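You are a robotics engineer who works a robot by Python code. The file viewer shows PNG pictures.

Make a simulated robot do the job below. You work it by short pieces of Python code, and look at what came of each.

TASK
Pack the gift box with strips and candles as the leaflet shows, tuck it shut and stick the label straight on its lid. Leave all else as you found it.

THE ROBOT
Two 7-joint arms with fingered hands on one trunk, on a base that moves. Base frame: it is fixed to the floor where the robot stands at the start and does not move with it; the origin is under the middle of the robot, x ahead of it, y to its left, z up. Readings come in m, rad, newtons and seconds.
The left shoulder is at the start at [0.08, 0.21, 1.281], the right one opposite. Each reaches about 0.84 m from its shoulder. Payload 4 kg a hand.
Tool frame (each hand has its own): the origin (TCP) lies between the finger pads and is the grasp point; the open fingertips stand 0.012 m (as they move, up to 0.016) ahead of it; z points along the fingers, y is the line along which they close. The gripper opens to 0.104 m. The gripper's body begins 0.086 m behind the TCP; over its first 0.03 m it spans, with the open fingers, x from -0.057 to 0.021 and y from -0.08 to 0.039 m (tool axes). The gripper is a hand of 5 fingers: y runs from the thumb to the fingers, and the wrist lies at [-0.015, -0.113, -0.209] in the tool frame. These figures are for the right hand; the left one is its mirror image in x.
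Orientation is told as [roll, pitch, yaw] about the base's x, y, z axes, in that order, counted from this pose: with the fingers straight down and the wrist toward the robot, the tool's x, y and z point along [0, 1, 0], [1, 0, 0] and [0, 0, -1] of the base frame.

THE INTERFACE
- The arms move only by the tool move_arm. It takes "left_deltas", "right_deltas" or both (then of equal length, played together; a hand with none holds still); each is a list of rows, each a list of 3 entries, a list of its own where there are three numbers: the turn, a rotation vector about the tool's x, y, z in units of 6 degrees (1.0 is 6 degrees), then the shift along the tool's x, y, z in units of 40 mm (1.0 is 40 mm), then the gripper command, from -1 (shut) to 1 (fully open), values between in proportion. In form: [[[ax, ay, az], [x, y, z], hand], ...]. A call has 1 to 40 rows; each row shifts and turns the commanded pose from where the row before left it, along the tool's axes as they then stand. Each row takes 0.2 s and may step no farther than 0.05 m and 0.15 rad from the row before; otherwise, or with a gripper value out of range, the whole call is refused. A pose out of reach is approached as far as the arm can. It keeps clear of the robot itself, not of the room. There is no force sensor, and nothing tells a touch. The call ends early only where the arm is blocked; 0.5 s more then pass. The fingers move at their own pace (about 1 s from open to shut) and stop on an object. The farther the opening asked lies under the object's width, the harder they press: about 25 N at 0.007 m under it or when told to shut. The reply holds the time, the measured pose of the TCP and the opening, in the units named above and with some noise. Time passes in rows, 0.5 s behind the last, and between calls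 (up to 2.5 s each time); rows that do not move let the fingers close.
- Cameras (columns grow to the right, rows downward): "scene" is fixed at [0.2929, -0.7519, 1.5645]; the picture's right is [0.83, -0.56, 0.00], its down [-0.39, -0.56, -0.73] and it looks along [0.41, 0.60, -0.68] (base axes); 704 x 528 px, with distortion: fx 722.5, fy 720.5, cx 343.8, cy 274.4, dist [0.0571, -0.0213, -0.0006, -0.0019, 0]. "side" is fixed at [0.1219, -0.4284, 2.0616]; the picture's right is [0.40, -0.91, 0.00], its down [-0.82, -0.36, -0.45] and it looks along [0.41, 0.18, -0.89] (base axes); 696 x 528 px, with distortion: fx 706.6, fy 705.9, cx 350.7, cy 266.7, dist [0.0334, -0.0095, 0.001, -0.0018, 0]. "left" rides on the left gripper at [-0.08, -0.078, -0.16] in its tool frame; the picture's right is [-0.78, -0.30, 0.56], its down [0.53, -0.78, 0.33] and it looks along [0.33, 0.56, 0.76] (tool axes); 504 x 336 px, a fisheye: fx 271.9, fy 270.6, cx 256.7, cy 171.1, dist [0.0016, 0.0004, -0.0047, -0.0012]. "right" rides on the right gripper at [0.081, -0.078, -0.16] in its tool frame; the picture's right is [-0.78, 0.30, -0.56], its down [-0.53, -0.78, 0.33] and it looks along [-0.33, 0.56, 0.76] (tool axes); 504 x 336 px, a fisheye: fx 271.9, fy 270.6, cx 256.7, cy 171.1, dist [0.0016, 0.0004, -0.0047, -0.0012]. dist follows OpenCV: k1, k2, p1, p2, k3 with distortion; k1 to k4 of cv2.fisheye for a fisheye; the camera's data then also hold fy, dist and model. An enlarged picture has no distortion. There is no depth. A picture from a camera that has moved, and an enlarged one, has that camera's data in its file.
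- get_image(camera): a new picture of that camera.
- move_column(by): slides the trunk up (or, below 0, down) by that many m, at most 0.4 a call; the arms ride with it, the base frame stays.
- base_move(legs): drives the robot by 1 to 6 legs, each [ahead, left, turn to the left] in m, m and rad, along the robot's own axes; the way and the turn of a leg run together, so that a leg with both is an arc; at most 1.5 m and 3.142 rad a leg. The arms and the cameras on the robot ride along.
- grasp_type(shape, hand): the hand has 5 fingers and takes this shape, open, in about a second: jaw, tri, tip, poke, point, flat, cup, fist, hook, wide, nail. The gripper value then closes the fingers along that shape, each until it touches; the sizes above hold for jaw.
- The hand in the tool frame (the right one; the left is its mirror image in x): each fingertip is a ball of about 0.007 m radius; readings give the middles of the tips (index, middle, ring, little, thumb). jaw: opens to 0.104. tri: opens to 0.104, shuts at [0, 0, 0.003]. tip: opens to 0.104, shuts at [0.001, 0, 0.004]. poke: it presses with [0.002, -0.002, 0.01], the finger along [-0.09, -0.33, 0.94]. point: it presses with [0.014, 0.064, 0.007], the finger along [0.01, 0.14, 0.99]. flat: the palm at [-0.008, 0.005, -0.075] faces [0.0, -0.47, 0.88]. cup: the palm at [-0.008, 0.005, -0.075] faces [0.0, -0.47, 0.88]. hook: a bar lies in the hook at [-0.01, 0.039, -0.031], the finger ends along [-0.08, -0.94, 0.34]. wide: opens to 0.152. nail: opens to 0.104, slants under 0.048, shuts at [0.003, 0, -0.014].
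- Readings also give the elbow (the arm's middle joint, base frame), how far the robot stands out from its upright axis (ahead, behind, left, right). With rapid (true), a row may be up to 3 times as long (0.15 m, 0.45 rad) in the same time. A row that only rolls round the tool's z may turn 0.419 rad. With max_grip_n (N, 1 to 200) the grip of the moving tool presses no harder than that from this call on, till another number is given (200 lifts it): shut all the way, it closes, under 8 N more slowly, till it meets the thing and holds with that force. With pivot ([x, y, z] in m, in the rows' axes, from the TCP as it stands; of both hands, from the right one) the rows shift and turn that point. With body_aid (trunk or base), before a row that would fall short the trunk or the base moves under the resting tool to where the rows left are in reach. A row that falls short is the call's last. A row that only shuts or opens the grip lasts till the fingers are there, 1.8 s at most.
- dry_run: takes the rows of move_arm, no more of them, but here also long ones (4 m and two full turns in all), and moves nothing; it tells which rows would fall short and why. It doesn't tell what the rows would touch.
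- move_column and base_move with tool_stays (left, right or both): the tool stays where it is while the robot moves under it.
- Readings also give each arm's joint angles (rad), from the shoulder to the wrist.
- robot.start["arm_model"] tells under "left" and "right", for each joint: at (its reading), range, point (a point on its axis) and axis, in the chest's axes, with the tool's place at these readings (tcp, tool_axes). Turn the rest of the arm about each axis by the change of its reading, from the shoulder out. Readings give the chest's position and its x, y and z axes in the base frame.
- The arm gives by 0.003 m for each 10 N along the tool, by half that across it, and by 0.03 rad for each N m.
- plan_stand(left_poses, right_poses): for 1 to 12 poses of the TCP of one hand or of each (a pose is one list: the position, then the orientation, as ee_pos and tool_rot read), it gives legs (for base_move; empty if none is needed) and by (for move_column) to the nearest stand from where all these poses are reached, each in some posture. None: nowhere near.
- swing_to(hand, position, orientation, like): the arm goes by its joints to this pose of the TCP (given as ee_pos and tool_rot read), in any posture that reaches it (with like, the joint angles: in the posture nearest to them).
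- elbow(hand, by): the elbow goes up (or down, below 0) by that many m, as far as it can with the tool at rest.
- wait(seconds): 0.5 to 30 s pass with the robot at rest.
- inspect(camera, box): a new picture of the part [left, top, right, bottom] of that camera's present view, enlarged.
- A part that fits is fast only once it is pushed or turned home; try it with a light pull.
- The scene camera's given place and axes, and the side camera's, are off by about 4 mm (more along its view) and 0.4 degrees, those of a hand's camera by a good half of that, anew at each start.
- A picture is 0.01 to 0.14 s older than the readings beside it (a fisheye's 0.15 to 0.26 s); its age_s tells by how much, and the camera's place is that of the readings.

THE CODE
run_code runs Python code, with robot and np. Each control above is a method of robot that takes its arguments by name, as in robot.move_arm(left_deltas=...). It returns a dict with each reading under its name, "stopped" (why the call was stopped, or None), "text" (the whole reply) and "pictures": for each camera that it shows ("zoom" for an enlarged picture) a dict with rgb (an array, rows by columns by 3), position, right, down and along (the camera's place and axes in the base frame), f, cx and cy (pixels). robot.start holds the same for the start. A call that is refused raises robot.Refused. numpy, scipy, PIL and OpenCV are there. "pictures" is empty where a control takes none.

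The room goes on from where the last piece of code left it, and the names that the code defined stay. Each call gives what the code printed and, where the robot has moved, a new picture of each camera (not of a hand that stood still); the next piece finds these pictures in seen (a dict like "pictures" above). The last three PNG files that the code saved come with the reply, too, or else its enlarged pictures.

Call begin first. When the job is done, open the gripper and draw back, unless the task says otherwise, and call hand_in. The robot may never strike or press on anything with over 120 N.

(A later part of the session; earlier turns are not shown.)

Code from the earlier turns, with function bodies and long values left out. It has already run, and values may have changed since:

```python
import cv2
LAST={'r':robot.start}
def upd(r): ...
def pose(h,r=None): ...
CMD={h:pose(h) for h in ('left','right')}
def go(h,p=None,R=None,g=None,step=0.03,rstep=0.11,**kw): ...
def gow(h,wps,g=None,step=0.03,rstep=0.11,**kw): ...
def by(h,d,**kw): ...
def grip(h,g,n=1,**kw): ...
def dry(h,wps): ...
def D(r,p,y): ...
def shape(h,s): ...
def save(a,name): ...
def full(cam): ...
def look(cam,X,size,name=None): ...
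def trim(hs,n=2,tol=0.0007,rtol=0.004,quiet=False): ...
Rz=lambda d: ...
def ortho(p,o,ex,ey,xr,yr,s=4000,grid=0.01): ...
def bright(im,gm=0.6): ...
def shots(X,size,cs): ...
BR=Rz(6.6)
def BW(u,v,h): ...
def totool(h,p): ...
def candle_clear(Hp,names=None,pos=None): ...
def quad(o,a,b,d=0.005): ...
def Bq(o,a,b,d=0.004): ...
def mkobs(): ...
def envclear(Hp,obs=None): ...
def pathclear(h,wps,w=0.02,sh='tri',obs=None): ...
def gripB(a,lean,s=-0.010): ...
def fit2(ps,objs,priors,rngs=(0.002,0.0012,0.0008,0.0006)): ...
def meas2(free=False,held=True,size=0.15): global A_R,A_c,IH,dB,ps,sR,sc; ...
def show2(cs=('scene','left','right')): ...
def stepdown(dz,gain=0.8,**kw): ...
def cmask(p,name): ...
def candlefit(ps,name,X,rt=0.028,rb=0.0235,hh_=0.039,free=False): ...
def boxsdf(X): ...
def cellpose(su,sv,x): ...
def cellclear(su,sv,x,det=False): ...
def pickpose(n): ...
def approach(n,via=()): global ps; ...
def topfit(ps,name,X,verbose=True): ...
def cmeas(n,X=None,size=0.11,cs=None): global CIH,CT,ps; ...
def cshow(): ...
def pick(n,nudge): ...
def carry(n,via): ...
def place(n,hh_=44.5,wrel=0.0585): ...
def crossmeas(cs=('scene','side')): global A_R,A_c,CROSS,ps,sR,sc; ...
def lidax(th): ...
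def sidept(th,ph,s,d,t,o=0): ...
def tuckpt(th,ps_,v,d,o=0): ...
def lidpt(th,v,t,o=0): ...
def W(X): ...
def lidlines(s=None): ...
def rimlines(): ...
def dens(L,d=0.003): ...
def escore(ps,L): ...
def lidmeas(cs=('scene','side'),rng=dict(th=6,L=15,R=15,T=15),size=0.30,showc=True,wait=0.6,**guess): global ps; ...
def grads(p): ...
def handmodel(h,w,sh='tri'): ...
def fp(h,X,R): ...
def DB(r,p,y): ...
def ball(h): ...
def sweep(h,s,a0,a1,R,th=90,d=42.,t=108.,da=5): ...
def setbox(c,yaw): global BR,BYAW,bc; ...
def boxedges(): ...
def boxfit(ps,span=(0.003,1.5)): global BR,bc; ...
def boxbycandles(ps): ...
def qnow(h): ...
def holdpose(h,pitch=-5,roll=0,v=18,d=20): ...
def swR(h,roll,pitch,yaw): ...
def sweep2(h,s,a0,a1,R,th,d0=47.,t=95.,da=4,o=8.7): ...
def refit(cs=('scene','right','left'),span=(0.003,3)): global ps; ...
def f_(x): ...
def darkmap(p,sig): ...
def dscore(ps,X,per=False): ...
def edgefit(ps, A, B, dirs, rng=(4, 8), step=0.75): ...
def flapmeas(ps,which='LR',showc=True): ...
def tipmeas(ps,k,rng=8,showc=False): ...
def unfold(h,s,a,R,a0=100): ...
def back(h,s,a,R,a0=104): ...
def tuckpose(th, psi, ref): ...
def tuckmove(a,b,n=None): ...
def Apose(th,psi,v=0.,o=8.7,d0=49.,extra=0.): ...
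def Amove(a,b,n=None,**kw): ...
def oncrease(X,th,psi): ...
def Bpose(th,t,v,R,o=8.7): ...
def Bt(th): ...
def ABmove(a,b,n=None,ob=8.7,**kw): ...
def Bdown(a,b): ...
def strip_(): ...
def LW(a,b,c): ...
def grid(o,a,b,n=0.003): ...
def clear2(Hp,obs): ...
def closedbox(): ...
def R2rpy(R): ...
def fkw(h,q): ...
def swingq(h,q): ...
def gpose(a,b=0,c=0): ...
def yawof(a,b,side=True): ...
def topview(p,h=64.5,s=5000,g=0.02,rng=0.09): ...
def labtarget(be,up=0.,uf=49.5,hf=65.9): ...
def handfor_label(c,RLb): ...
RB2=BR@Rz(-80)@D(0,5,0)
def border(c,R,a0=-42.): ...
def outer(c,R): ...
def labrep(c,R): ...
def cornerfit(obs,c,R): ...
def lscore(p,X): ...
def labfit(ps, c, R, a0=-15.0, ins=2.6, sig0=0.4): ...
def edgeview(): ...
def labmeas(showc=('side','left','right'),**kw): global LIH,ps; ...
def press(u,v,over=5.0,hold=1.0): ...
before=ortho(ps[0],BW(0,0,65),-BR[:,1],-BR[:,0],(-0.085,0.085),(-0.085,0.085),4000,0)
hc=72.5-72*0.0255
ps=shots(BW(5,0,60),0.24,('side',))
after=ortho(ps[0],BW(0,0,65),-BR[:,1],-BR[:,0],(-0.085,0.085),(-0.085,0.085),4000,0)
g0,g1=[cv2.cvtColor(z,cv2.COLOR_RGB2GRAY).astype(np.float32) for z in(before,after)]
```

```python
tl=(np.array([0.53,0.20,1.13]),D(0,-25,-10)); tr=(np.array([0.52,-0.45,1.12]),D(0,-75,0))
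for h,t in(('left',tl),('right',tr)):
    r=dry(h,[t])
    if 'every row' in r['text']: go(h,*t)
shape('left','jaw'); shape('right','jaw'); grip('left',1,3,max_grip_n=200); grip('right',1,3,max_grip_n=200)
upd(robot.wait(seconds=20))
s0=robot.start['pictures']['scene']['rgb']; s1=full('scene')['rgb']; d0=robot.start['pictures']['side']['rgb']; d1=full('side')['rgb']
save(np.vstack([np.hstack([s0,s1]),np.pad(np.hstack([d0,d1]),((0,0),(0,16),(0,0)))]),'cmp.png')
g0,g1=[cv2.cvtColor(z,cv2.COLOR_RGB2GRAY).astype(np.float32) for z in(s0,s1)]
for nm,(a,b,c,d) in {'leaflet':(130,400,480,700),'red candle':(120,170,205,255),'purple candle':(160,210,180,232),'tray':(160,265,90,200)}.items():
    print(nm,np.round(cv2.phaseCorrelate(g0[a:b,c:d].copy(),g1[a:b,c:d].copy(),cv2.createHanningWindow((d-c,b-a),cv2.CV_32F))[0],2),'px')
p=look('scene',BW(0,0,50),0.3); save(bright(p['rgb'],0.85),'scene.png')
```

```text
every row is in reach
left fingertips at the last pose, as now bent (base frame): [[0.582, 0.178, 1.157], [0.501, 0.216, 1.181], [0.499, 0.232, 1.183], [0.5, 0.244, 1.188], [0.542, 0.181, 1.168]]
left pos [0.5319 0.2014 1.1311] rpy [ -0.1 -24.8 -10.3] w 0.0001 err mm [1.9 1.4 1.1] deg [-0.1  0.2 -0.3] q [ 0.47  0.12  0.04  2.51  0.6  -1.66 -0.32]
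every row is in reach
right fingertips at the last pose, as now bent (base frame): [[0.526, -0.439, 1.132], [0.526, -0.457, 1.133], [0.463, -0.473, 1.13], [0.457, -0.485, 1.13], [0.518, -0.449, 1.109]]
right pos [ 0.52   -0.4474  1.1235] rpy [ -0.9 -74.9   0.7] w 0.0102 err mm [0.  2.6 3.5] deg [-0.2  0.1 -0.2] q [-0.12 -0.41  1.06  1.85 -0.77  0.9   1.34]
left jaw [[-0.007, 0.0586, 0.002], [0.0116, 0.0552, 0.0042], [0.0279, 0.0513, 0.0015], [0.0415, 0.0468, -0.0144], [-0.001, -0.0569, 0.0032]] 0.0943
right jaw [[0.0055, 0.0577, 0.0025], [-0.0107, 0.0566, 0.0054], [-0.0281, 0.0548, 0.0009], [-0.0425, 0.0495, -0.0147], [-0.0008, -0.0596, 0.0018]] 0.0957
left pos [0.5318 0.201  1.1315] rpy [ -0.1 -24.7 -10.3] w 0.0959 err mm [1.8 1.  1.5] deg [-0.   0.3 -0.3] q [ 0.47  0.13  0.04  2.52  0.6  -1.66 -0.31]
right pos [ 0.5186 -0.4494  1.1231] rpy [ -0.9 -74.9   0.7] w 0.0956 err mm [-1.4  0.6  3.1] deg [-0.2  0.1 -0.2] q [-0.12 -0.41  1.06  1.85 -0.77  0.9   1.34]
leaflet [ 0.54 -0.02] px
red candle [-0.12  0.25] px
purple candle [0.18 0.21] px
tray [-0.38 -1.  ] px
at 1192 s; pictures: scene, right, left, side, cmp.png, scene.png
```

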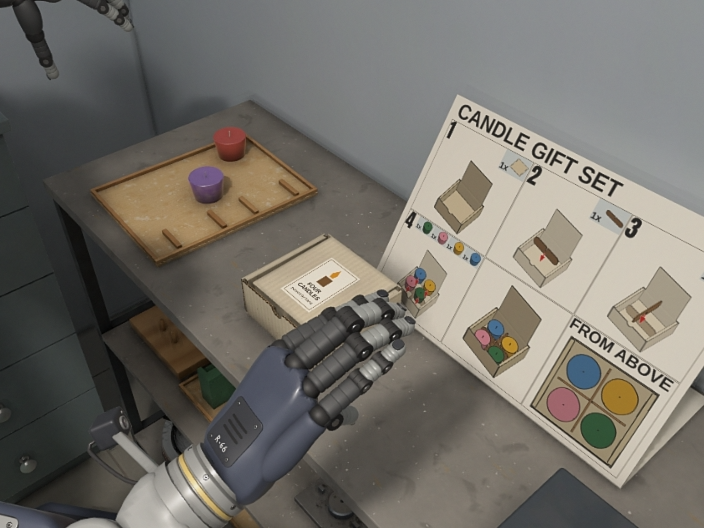

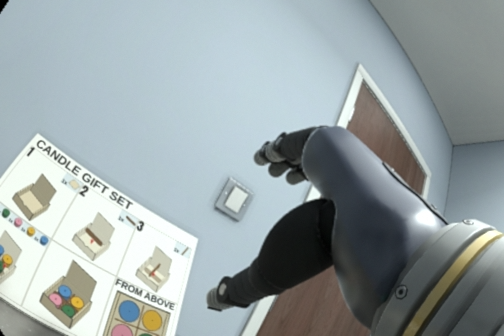

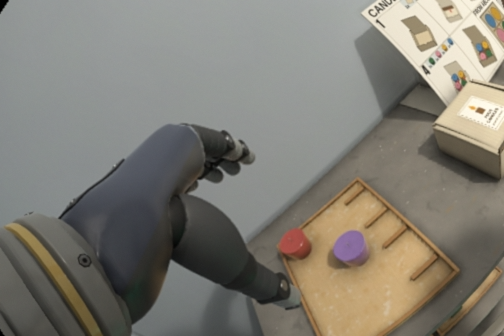

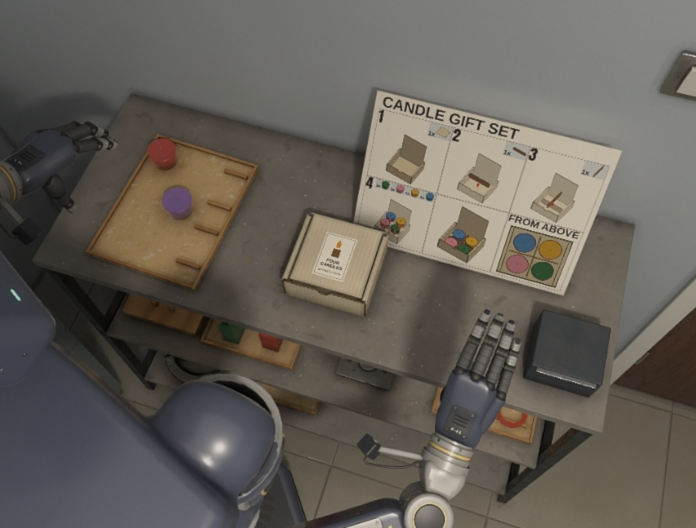

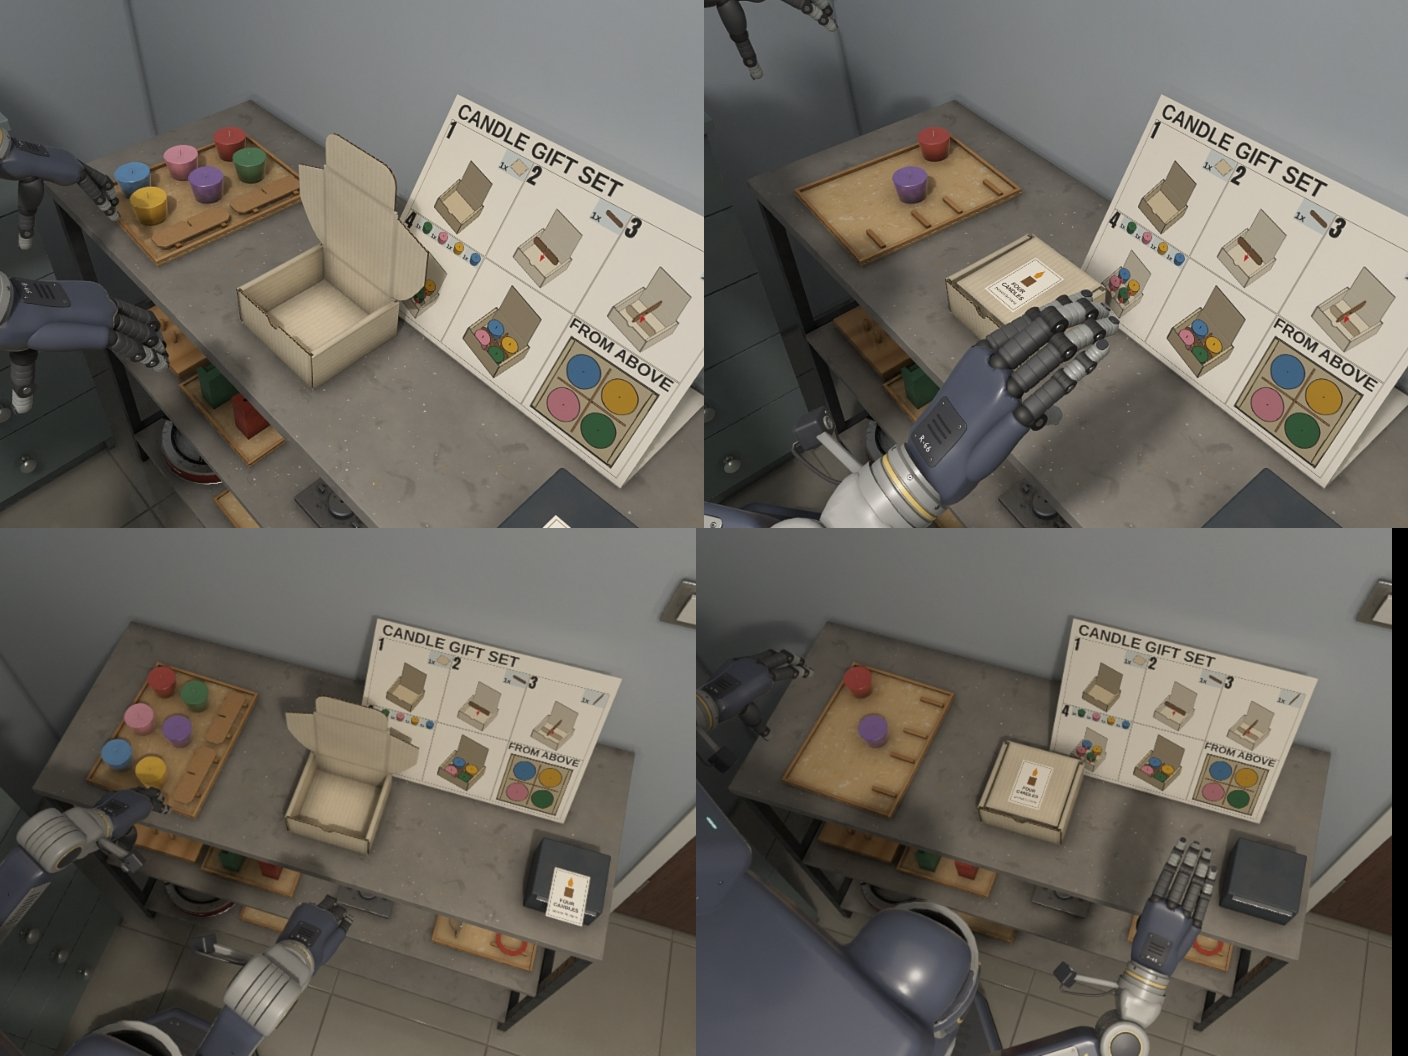

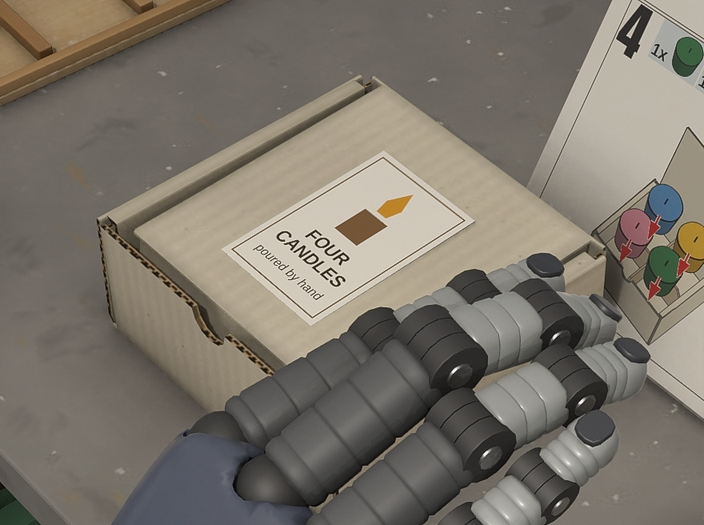

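Request:
hand_in()

```text
Handed in.
```

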